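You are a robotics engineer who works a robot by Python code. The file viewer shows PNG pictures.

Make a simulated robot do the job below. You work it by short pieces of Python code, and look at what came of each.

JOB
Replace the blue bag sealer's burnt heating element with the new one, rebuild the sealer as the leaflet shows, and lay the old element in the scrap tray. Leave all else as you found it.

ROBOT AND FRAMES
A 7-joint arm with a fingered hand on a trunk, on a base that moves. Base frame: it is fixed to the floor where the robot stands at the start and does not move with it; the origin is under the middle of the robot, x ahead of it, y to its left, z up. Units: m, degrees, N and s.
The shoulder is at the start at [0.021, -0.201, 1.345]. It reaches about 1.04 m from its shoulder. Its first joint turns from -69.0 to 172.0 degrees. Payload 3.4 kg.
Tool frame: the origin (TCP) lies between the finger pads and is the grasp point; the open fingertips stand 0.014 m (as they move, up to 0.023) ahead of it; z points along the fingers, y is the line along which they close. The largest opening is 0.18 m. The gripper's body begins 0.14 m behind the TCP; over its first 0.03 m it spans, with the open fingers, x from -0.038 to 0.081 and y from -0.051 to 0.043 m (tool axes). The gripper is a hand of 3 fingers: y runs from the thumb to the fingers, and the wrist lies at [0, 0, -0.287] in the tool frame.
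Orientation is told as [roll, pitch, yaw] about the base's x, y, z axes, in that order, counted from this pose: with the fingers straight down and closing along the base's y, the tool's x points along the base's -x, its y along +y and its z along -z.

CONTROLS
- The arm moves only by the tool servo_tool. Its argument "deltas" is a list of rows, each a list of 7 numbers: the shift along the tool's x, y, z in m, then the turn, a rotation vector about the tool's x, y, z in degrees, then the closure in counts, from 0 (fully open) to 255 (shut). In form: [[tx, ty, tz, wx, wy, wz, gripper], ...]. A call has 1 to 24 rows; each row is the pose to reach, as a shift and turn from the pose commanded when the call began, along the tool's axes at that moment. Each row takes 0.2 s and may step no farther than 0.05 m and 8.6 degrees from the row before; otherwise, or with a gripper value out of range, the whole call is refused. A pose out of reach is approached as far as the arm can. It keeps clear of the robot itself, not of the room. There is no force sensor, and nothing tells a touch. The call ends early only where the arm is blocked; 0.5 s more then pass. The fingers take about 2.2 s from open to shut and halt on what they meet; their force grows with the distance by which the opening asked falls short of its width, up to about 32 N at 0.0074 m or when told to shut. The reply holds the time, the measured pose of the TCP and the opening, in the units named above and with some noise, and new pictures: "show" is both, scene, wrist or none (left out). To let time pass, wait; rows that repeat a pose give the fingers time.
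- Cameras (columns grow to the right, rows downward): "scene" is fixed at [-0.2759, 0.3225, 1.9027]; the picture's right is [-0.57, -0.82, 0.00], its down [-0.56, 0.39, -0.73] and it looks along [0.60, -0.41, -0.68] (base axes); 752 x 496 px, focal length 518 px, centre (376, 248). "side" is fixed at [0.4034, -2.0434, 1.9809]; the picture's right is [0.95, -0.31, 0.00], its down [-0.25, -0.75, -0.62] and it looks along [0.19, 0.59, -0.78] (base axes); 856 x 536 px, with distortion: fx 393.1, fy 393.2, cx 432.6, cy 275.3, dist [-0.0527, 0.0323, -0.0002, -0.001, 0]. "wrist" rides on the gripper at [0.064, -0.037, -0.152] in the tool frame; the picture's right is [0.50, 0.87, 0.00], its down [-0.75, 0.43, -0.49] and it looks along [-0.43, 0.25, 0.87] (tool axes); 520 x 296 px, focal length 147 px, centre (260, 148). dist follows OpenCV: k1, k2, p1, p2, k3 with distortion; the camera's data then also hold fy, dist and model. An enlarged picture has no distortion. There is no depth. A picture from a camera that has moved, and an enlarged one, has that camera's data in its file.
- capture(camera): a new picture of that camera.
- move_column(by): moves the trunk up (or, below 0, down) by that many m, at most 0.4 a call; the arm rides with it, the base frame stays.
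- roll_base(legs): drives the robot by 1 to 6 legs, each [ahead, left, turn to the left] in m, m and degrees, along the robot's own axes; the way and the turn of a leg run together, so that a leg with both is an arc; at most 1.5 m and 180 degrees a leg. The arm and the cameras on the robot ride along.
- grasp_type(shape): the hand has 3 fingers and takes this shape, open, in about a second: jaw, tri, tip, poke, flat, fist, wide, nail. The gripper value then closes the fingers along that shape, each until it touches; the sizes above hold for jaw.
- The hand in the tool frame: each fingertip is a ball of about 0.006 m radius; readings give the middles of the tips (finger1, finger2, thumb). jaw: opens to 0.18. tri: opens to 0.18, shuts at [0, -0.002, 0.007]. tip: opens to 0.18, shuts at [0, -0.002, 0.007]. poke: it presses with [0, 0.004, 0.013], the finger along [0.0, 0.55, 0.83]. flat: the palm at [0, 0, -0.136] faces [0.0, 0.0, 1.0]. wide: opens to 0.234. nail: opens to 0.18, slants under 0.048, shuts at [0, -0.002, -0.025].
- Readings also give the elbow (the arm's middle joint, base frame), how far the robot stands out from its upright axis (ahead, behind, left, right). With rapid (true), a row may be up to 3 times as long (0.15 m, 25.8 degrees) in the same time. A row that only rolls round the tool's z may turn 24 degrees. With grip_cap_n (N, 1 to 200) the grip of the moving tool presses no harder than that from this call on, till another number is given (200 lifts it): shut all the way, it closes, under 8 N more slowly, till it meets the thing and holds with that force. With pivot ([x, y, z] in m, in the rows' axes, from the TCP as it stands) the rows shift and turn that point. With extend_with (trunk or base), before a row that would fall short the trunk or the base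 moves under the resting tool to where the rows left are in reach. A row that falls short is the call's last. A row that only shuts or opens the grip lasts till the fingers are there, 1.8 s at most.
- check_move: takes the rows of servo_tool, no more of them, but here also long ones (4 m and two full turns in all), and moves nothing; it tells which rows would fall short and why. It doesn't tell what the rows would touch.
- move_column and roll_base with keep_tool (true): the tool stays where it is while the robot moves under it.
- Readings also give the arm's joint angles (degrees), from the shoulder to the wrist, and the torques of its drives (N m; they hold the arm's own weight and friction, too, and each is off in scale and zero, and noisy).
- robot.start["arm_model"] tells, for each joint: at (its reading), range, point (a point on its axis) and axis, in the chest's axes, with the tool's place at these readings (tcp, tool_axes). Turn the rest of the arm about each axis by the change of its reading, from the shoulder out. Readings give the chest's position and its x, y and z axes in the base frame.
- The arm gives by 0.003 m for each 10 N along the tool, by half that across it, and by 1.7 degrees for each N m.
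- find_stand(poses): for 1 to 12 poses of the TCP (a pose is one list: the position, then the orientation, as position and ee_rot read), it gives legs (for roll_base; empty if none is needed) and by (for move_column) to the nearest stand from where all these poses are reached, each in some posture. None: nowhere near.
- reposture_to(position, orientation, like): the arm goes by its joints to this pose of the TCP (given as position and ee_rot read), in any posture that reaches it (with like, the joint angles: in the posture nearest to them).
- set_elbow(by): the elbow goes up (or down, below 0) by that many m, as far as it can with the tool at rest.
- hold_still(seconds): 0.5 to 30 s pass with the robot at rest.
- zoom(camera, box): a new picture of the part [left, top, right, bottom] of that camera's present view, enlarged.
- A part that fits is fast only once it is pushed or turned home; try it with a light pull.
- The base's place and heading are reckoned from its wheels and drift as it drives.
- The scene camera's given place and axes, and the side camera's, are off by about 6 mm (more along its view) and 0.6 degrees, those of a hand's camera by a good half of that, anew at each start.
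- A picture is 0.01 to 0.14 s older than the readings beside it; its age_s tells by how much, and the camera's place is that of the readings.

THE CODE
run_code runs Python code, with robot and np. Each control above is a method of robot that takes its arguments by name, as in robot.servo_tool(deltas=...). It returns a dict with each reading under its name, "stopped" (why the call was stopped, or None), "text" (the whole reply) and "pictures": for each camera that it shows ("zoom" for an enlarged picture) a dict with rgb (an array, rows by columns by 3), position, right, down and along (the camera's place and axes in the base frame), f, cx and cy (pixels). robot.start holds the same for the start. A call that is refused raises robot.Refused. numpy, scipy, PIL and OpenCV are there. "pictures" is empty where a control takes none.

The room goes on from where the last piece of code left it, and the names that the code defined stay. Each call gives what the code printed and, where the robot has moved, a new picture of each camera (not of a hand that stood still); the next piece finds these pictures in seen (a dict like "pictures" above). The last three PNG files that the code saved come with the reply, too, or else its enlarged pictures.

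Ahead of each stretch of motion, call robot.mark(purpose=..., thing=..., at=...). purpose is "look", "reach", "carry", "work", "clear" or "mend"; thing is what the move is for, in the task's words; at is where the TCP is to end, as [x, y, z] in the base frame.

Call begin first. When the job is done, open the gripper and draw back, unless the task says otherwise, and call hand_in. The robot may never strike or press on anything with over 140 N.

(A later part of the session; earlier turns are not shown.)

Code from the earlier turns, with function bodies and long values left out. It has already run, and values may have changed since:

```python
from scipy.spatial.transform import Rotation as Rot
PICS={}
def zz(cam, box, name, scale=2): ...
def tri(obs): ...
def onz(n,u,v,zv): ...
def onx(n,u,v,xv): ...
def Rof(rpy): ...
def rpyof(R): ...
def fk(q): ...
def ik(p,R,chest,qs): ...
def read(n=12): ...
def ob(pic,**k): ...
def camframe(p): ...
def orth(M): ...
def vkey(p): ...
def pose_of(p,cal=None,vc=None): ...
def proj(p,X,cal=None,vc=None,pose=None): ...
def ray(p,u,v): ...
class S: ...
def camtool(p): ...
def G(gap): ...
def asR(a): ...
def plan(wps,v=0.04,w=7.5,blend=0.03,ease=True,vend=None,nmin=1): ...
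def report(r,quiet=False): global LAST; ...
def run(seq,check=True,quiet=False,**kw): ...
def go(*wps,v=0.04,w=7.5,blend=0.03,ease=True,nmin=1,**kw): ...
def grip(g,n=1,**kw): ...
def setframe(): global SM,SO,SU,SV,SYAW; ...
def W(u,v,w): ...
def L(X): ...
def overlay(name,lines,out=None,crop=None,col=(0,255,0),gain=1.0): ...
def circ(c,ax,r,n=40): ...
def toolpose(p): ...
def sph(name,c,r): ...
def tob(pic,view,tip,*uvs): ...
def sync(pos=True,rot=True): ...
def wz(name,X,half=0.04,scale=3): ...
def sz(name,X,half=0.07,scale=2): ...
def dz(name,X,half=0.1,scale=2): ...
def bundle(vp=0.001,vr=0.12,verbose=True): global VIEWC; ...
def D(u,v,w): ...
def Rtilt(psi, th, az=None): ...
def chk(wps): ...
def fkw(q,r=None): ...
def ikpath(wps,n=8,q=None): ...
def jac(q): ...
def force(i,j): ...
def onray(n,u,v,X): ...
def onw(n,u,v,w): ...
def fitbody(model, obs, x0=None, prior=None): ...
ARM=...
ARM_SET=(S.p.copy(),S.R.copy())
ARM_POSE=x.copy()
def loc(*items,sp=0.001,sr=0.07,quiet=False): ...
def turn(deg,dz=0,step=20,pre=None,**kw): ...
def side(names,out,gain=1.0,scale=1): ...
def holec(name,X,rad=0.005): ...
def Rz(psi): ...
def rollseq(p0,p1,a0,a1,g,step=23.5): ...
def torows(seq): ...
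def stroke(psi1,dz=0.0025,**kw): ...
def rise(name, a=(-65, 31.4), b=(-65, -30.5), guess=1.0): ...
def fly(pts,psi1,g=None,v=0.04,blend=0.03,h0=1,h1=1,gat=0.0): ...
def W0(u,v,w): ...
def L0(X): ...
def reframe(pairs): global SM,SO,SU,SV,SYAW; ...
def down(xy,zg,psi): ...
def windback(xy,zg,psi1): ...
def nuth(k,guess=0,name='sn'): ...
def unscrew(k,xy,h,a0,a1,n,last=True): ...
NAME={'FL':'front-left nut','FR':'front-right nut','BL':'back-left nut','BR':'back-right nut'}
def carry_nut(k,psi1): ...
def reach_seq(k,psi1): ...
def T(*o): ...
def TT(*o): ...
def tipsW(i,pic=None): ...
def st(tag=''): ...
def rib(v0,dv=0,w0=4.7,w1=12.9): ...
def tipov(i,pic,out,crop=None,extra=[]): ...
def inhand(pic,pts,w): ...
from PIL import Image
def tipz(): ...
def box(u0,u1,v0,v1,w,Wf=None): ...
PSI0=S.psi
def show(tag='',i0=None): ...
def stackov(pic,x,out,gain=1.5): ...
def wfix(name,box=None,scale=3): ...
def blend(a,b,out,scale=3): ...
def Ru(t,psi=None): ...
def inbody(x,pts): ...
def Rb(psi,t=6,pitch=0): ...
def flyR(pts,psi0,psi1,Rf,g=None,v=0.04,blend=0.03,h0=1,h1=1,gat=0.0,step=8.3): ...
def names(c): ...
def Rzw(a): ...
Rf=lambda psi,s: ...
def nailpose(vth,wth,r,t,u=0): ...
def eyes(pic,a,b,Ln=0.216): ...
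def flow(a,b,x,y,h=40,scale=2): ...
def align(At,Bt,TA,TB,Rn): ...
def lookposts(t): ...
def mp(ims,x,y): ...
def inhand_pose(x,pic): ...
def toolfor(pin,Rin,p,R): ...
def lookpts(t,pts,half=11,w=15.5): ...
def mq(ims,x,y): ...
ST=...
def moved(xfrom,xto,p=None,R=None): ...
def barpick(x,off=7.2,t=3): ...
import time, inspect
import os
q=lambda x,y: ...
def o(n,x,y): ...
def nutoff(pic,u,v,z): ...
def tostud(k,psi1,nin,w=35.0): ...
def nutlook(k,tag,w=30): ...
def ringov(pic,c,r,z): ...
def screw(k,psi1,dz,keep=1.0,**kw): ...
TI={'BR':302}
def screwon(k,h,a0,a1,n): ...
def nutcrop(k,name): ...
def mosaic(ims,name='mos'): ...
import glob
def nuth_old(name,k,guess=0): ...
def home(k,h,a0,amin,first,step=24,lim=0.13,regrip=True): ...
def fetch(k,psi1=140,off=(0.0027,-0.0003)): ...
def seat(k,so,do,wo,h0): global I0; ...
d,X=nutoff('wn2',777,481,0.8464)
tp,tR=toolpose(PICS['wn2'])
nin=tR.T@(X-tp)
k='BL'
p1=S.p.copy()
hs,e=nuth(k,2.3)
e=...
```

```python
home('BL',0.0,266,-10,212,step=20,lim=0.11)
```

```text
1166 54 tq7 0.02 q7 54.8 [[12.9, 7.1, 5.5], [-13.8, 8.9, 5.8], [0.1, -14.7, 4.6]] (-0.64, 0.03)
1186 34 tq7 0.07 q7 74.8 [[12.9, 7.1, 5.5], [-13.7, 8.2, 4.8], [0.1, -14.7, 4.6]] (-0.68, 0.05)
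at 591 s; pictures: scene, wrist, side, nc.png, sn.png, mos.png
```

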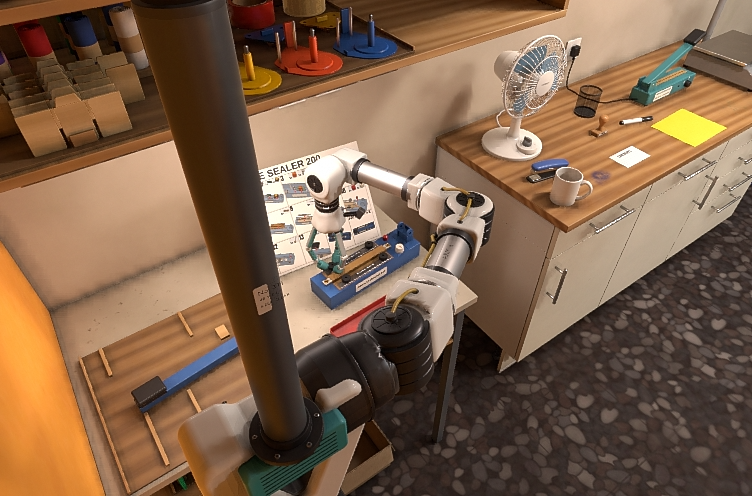

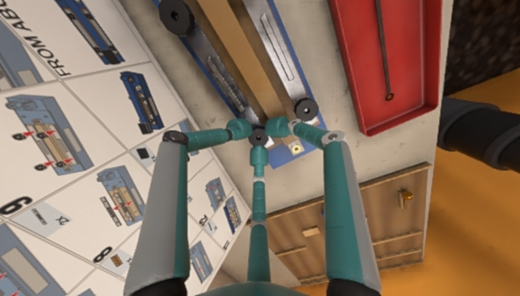

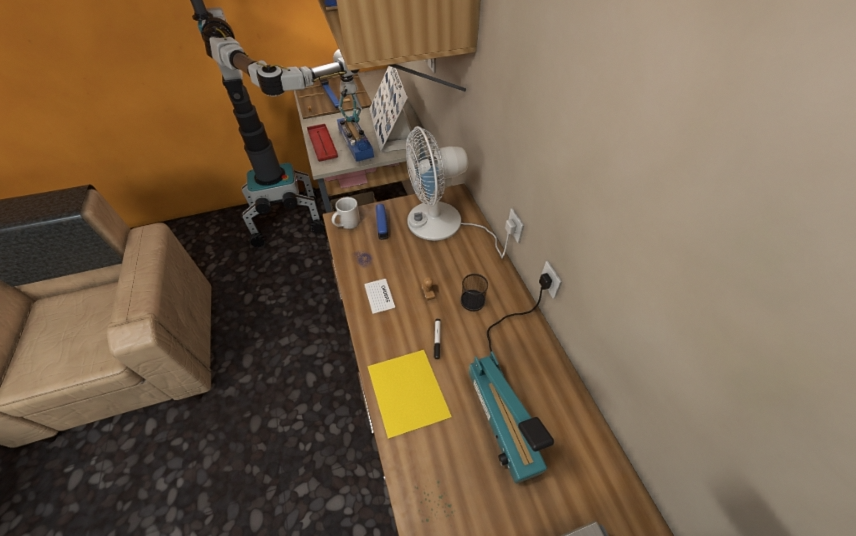

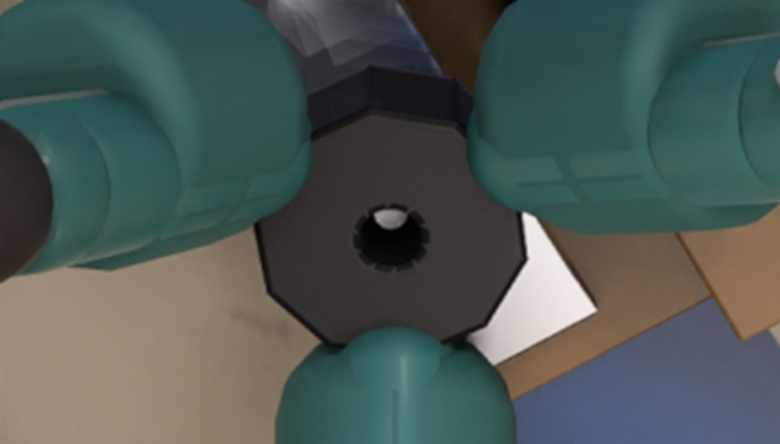

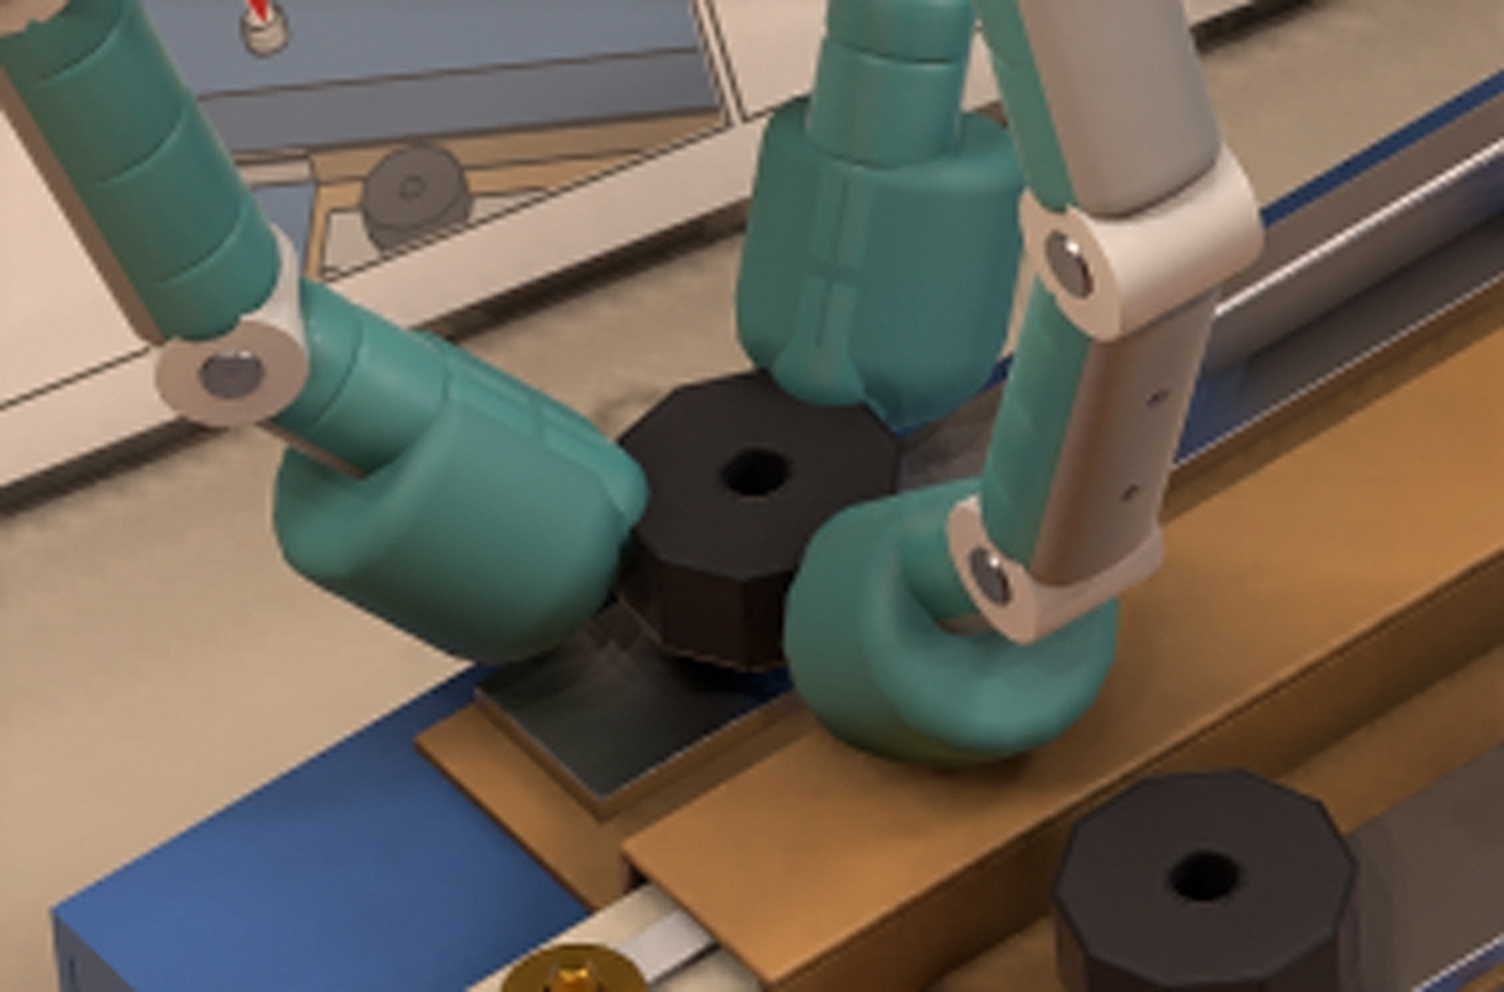

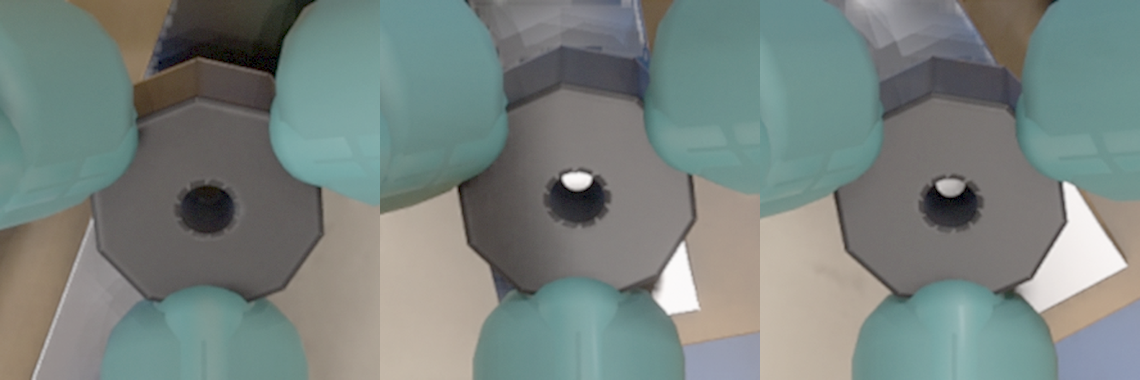

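```python
print(ARM);print(ARM_POSE,ARM_SET)
for i,e in enumerate(S.log[:48]):
    print(i,L0(e[0]).round(1),rpyof(e[1]).round(1),'cam',L0(e[4]).round(1),(np.array(e[8])*1000).round(1).tolist())
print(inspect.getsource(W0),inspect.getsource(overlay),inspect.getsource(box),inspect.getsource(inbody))
c=np.array([0.53,0.27,0.85]);sz('sa0',c,0.17,2);dz('da0',c,0.12,2);dz('dh0',W(175,0,25),0.05,2)
```

```text
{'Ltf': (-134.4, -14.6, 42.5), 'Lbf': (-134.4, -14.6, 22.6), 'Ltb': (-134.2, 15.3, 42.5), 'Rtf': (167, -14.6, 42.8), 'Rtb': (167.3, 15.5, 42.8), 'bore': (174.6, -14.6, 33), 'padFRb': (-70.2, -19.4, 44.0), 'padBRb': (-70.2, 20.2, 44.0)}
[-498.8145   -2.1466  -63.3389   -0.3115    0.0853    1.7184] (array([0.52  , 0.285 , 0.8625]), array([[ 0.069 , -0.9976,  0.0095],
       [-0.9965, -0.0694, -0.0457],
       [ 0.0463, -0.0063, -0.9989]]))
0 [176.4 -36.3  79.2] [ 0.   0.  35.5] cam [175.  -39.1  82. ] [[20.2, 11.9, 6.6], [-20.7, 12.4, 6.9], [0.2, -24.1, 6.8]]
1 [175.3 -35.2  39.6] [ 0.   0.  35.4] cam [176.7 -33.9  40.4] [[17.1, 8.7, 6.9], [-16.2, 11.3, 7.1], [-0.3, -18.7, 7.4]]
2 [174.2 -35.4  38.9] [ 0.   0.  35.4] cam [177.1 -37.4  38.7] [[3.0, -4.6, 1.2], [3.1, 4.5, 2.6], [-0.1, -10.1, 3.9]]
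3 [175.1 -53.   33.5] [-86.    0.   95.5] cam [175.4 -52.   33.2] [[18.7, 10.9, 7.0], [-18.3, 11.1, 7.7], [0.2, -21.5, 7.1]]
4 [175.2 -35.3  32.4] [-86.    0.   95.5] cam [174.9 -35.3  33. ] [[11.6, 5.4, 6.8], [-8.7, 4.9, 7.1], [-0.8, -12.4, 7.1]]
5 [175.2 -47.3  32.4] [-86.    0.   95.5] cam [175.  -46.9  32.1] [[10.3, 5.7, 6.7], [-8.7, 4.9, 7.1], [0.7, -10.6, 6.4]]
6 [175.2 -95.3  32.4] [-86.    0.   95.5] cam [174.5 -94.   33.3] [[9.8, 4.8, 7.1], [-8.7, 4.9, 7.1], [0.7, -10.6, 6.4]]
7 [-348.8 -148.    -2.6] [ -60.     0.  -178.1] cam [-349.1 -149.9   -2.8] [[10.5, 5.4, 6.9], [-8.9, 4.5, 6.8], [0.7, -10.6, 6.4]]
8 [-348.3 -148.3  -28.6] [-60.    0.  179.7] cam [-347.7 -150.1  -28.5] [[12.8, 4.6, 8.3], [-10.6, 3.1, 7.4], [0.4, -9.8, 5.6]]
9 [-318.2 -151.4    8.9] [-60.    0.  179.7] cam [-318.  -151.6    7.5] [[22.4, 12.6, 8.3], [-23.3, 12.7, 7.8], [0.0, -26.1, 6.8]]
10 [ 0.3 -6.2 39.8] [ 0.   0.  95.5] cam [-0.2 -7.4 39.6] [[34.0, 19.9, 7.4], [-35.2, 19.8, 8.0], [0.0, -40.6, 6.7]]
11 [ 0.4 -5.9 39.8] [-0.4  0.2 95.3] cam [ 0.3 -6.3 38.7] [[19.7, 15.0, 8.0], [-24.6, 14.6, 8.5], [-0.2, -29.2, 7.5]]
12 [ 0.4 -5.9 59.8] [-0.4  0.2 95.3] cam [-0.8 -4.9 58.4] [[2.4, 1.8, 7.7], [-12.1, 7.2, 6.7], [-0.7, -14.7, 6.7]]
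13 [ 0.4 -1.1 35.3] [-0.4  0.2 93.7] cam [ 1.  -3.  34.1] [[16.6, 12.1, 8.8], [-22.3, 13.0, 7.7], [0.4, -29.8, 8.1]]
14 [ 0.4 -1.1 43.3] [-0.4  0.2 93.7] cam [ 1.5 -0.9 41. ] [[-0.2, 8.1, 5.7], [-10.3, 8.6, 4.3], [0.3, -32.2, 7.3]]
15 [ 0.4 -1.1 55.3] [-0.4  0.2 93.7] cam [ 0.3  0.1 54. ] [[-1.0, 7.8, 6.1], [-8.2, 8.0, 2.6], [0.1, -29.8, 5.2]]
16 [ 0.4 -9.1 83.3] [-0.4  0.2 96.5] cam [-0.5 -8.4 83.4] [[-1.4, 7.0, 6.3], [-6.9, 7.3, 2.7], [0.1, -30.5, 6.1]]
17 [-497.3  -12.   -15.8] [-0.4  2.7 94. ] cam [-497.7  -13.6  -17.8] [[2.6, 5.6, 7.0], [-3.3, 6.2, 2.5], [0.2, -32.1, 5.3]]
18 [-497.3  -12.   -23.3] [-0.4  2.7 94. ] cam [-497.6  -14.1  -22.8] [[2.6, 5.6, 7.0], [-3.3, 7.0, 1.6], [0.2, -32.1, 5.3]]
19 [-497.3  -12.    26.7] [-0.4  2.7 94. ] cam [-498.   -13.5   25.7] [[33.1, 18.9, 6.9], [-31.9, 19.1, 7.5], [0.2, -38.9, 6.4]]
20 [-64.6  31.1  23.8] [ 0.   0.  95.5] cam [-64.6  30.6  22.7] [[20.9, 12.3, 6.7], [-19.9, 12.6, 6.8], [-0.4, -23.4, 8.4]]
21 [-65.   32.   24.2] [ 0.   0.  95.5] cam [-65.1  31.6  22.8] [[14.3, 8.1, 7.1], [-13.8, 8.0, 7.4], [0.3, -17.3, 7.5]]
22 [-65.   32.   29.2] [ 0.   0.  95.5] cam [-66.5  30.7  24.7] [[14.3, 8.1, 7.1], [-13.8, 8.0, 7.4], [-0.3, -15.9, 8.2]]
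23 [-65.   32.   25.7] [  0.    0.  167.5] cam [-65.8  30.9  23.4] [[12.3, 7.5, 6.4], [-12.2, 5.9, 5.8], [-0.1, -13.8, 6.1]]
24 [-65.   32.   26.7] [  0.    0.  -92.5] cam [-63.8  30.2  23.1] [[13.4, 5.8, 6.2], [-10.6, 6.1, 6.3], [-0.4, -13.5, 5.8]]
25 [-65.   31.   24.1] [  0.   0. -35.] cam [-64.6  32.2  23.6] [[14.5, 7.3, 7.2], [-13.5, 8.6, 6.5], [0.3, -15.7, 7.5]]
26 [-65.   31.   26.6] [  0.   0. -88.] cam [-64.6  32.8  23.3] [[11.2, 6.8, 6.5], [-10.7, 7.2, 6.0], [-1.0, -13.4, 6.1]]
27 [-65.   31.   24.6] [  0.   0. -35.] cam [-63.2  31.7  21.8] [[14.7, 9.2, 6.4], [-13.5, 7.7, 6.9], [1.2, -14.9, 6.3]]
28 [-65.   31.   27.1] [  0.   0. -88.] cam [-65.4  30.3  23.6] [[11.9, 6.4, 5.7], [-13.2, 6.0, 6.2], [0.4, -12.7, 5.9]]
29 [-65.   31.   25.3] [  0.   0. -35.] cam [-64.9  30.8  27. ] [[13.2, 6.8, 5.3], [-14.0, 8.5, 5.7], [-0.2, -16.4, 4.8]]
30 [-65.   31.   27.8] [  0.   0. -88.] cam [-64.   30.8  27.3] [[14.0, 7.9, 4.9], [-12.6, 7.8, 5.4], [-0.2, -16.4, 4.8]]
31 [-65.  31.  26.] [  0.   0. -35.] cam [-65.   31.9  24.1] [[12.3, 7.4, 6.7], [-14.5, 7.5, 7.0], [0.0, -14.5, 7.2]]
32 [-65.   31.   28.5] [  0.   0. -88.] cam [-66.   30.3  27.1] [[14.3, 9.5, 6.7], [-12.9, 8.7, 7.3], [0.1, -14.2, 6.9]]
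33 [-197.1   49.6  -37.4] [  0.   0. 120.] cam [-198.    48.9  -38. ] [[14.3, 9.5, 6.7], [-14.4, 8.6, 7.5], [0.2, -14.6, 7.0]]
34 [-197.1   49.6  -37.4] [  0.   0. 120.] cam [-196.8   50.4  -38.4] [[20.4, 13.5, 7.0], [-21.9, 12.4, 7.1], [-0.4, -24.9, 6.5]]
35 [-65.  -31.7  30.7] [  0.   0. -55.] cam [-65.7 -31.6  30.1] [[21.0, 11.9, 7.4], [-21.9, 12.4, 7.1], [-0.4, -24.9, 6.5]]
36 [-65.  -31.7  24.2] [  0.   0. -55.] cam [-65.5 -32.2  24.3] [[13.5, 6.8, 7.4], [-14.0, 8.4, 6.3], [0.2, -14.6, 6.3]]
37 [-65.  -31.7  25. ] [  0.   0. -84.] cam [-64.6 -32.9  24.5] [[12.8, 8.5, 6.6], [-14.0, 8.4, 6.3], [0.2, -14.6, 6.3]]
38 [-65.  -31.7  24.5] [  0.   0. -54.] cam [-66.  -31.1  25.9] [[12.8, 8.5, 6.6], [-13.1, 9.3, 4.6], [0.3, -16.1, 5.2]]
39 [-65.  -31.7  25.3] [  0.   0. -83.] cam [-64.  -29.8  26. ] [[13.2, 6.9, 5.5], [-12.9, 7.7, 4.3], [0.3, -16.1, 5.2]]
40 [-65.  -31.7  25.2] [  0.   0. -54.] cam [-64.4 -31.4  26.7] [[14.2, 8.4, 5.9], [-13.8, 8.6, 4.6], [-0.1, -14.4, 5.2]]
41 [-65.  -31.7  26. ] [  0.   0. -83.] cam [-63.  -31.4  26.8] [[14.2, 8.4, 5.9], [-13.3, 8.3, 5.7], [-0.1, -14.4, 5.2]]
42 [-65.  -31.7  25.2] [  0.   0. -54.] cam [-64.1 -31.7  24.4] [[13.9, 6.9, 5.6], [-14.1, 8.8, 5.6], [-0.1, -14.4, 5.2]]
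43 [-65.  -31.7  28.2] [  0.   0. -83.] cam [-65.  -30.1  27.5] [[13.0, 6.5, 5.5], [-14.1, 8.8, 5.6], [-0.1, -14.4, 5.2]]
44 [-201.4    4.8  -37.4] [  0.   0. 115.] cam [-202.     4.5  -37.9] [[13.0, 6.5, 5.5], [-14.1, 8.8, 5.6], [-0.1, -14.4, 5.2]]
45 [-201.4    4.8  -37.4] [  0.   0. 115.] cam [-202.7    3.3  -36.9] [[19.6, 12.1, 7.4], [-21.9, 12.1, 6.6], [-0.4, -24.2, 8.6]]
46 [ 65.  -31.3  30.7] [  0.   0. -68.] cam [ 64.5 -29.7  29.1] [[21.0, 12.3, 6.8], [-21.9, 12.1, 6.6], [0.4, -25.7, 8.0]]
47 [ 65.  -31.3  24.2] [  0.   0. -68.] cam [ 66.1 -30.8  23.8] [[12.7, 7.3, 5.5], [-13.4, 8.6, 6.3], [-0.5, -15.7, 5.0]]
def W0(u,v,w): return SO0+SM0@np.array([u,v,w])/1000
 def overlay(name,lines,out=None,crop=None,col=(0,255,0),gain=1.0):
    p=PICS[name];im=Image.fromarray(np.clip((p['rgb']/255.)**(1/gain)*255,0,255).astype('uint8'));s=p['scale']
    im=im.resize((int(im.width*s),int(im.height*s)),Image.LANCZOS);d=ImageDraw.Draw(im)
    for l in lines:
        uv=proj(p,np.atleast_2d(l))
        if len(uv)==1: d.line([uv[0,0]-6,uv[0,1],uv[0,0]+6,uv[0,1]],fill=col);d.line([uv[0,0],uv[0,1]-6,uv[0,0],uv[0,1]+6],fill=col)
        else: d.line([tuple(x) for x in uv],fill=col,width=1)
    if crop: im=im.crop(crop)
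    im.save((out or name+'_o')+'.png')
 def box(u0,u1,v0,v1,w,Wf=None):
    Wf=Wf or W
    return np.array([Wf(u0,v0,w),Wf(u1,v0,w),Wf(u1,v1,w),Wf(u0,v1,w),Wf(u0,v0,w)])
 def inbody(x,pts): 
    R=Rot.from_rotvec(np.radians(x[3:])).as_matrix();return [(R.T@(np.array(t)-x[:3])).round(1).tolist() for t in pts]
at 591 s; pictures: sa0.png, da0.png, dh0.png
```

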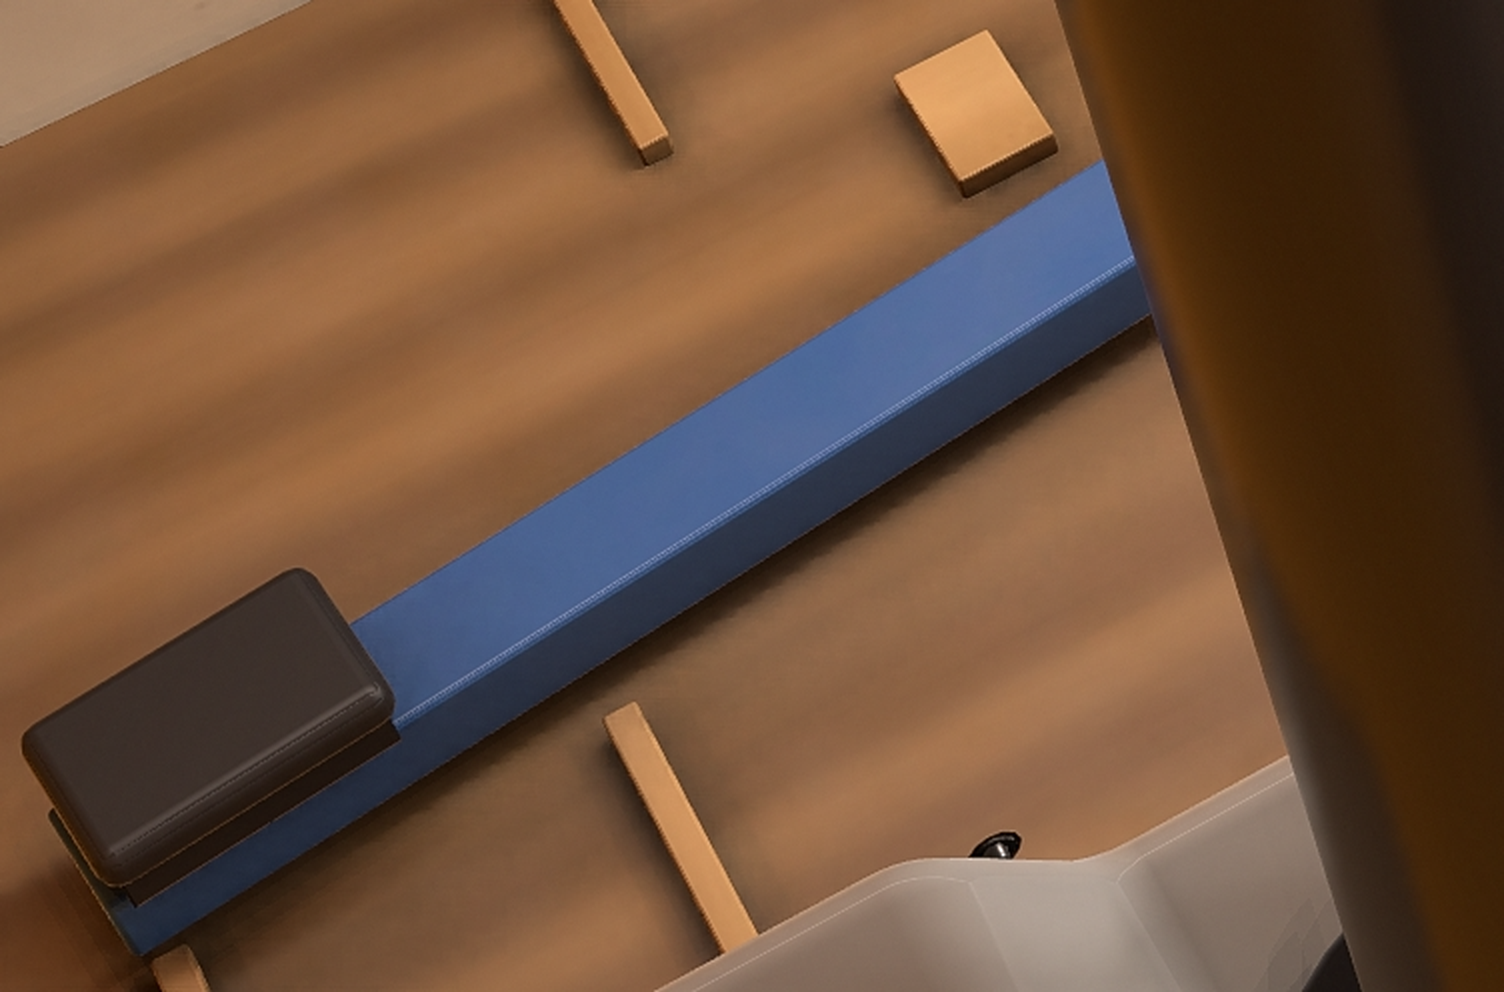

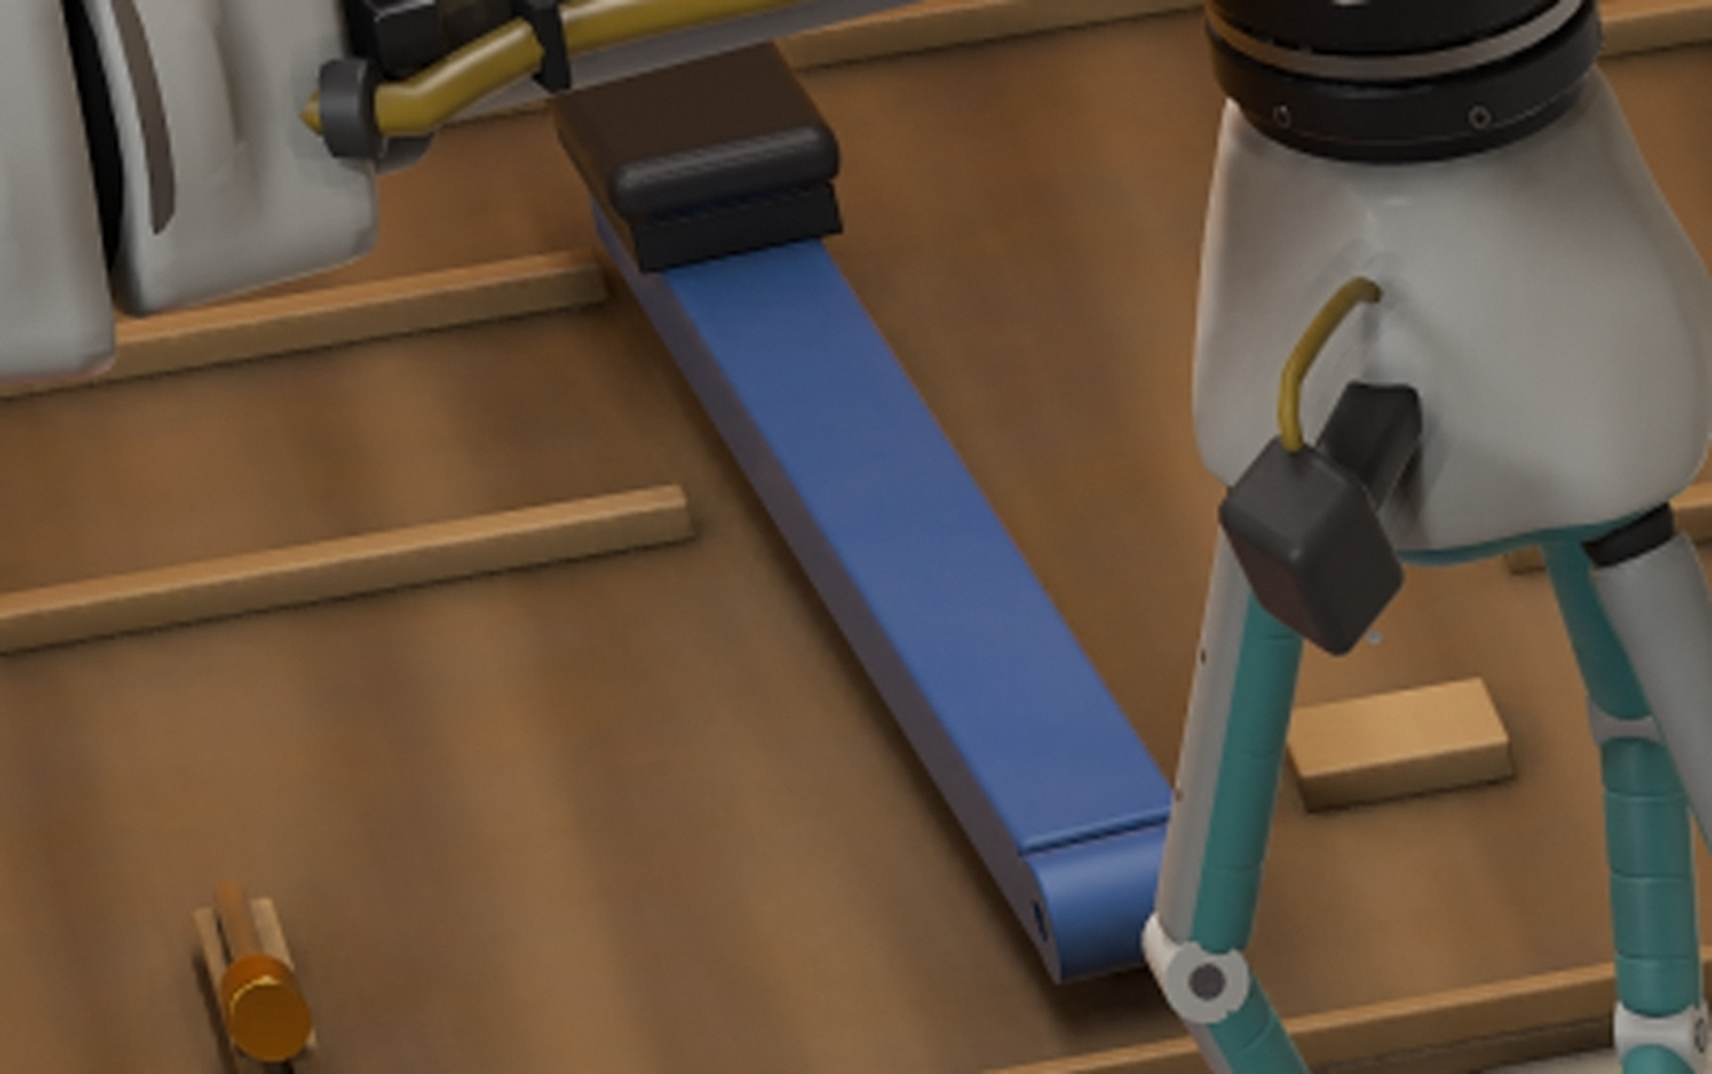

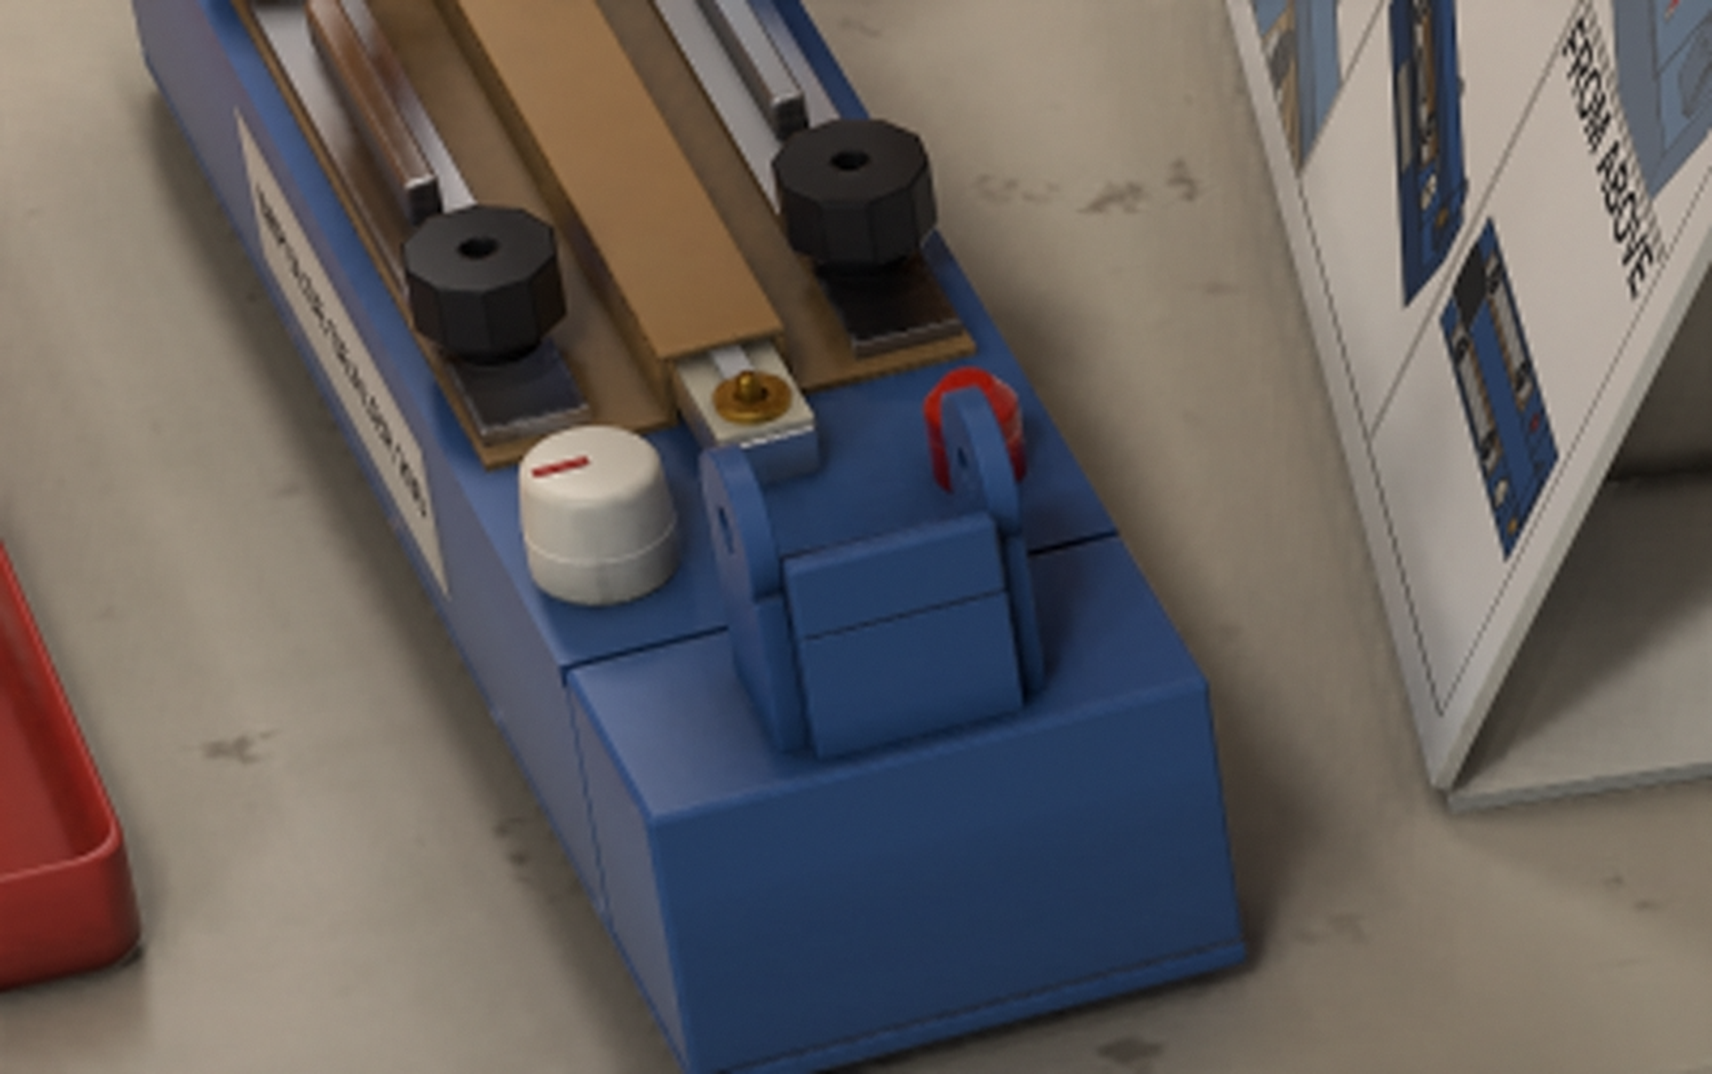

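```python
fs=sorted(glob.glob('*.png'),key=os.path.getmtime);out=[]
for f in fs:
    n=f[:-4]
    if n in PICS:
        p=PICS[n];pos=np.array(p['position'])
        if pos[2]>1.5: continue
        X=W(175,0,25)
        try:
            uv=proj(n,X);im=Image.open(f);ok=0<uv[0]<im.size[0] and 0<uv[1]<im.size[1] and (X-pos)@np.array(p['along'])>0
        except Exception: ok=False
        if ok: out.append('%s:%.1f'%(n,p['f']/np.linalg.norm(X-pos)/1000))
print(' '.join(out))
wz('wh0',W(175,0,25),0.06,3) if False else None
sz('sh0',W(175,0,25),0.05,2)
```

```text
w1a:2.3 w2a:3.3 w2b:1.9 w2c:2.7 w3:5.4 w3b:1.6 w4:5.4 w5:3.8 w6:4.4 w7:4.5 w8:3.9
at 591 s; pictures: sh0.png
```

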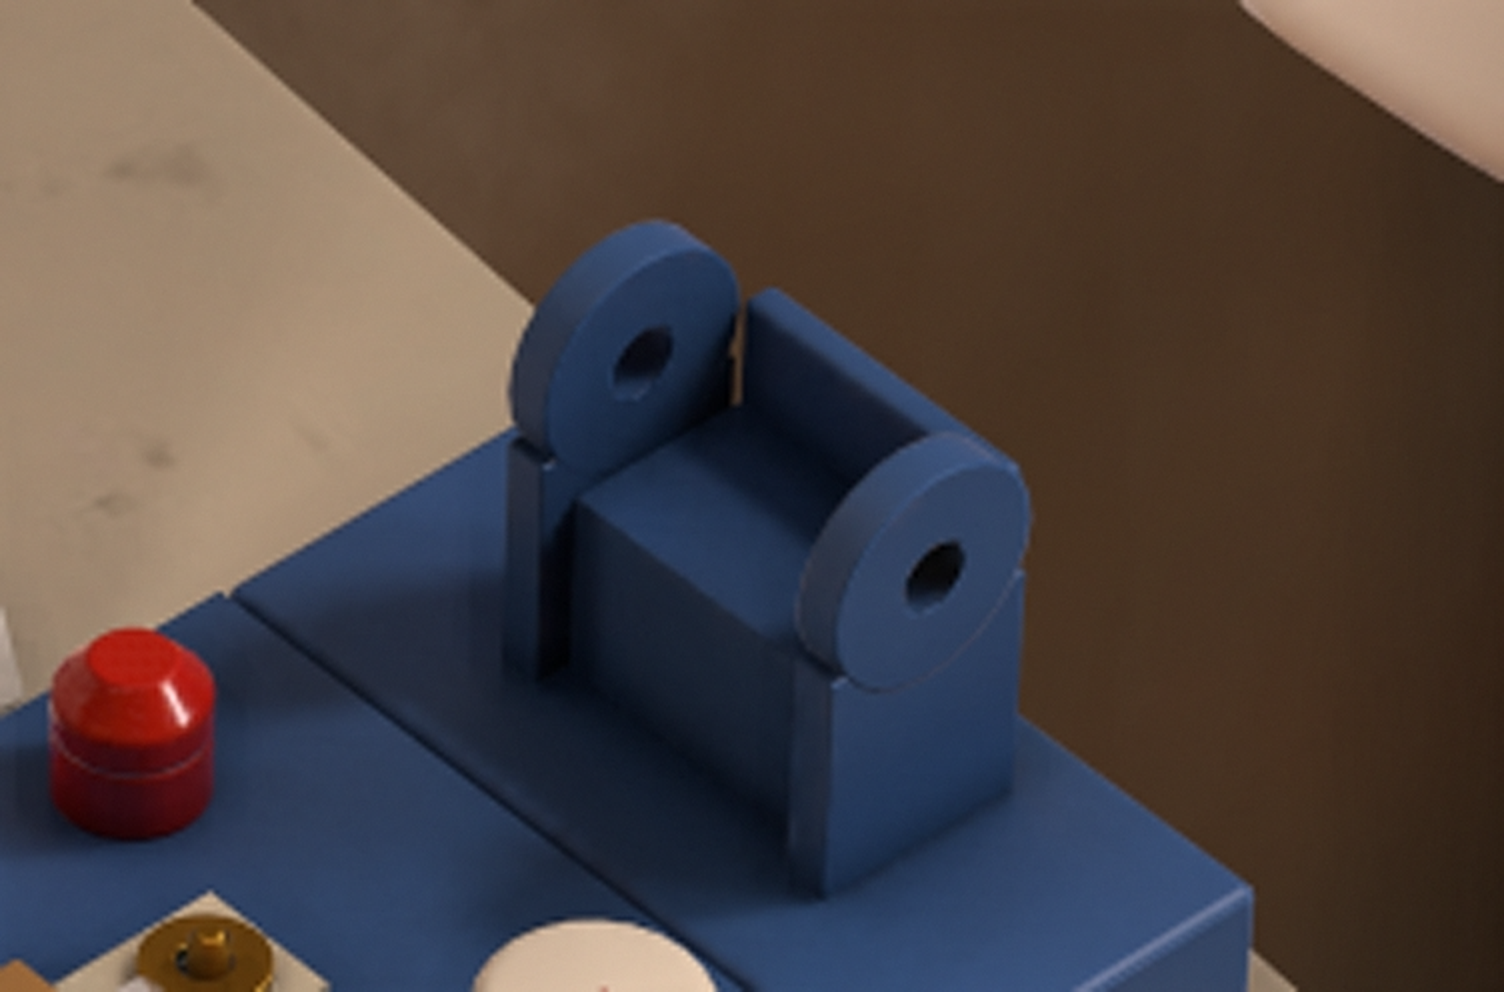

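```python
print('front hole',T(('sh0',934,574),('dh0',725,530)));print('back hole inner',T(('sh0',642,361),('dh0',963,463)))
print('stop outer back top',T(('sh0',773,288),('dh0',990,513)))
def onplane(pic,u,v,ax,val):
    o,d=ray(PICS[pic],u,v);o=L(o);d=d@SM;t=(val-o[ax])/d[ax];return (o+t*d).round(1)
for nm,uv in [('stop inner back top',(748,303)),('shelf rear',(742,407)),('shelf front',(581,499))]:
    print(nm,onplane('sh0',*uv,1,15.3),onplane('sh0',*uv,1,16))
print('lug base inner back',onplane('sh0',541,683,2,0),'outer back',onplane('sh0',505,660,2,0),'front outer',onplane('sh0',826,898,2,0),onplane('sh0',1012,792,2,0),'front inner',onplane('sh0',788,872,2,0), 'shelf base',onplane('sh0',572,668,2,0))
ARMN={k:(v[0],v[1]-0.4,v[2]) for k,v in ARM.items()}
obs=[('sa0','Lbf',139,957),('sa0','Ltb',49,815),('sa0','padFRb',401,734),('da0','Rtf',1024,852),('da0','bore',1040,920),('da0','padFRb',643,273),('da0','padBRb',843,232),('dc3','Rtf',1194,635),('dc3','Rtb',1354,595),('dc3','bore',1208,701)]
xa=fitbody(ARMN,obs,x0=ARM_POSE)
```

```text
front hole (array([174.9, -21.6,  33.5]), 0.1)
back hole inner (array([174.1,  16.8,  34.2]), 0.4)
stop outer back top (array([189.5,  16.2,  34.8]), 0.5)
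stop inner back top [186.1  15.3  35. ] [186.8  16.   34.1]
shelf rear [186.   15.3  22.5] [186.7  16.   21.6]
shelf front [166.1  15.3  22.6] [166.8  16.   21.8]
lug base inner back [163.9  17.3   0. ] outer back [163.5  21.8   0. ] front outer [164.2 -20.9   0. ] [186.7 -21.4   0. ] front inner [163.9 -16.1   0. ] shelf base [167.5  17.    0. ]
fit [-499.59    0.67  -63.7    -0.65    0.16    1.5 ] sd [0.26 0.51 0.23 0.65 0.08 0.07] res [-1.  0.  2. -1.  2.  6. -2. -3.  4.  0.  1. -2.  1. -0. -3. -3. -2.  3.  5.  2.]
at 591 s; pictures: none, as the robot has not moved
```

```python
X,e=tri([('sa0',603,713),('da0',683,486)]);print(X,e,inbody(xa,[L(X)]))
X,e=tri([('sa0',636,702),('da0',679,484)]);print(X,e,inbody(xa,[L(X)]))
for uv in [(603,713),(636,702)]: print(inbody(xa,[L(onz('sa0',*uv,0.843))]))
for uv in [(962,182),(1057,138),(646,148)]: print(inbody(xa,[L(onz('sa0',*uv,0.843))]))
Ra=SM@Rot.from_rotvec(np.radians(xa[3:])).as_matrix();pA=W(*xa[:3])+Ra@np.array([9,-10.5,35.3])/1000;print(pA,PSI0+xa[5])
```

```text
[0.5001 0.3173 0.8438] [0.0007586692576160223, 0.0007586692576162131] [[-32.5, -26.8, 21.3]]
[0.4982 0.3107 0.8466] [0.0005598122383998387, 0.0005598122383996846] [[-26.2, -29.6, 24.1]]
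[[-32.5, -25.3, 20.6]]
[[-25.8, -27.6, 20.6]]
[[99.7, 50.3, 21.8]]
[[123.6, 46.6, 21.8]]
[[47.7, 110.4, 22.3]]
[0.5216 0.2781 0.8574] 97.13230637265643
at 591 s; pictures: none, as the robot has not moved
```

```python
pA=W(*xa[:3])+Ra@np.array([10,-8.5,35.3])/1000+[0.0015,0,0.0008];psiA=PSI0+xa[5];g=G(0.056)
p=S.p.copy();a=S.psi
robot.mark(purpose='clear',thing=NAME['BL'],at=[float(x) for x in p+[0,0,0.02]])
run([(p+[0,0,0.003],Rz(a),G(0.027)),(p+[0,0,0.010],Rz(a),G(0.033))],quiet=True)
robot.mark(purpose='reach',thing="sealer's arm",at=[float(x) for x in pA])
seq=fly([S.p+[-0.002,0.006,0.028],np.r_[pA[:2]+[0.004,-0.04],0.94],pA+[0,0,0.026]],psiA,g=g,v=[0.02,0.045,0.025],blend=0.03,h0=1,h1=1,gat=0.2)
print(len(seq));run(seq);S.psi=psiA
zz('wrist',[0,0,520,296],'wa1',3);sz('sa1',pA,0.10,2);dz('da1',pA,0.12,2)
```

```text
15
t 595.0 stop None | cmd [0.5252 0.2773 0.8842] [ 0.   0.  97.1] | read-cmd [-2.1  1.4  0.1] cam-cmd [-2.  -0.1 -0.4] [-0.17  0.24  0.27]
  gap 0.0557 tips [[29.1, 17.4, 6.1], [-29.0, 16.9, 6.4], [0.5, -34.2, 7.1]] q [78.7, 21.5, -86.9, 92.6, -102.0, 89.4, 63.6] tq [21.36, -0.04, 9.19, 2.71, 0.87, -0.03, -0.04]
at 595 s; pictures: scene, wrist, side, wa1.png, sa1.png, da1.png
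```

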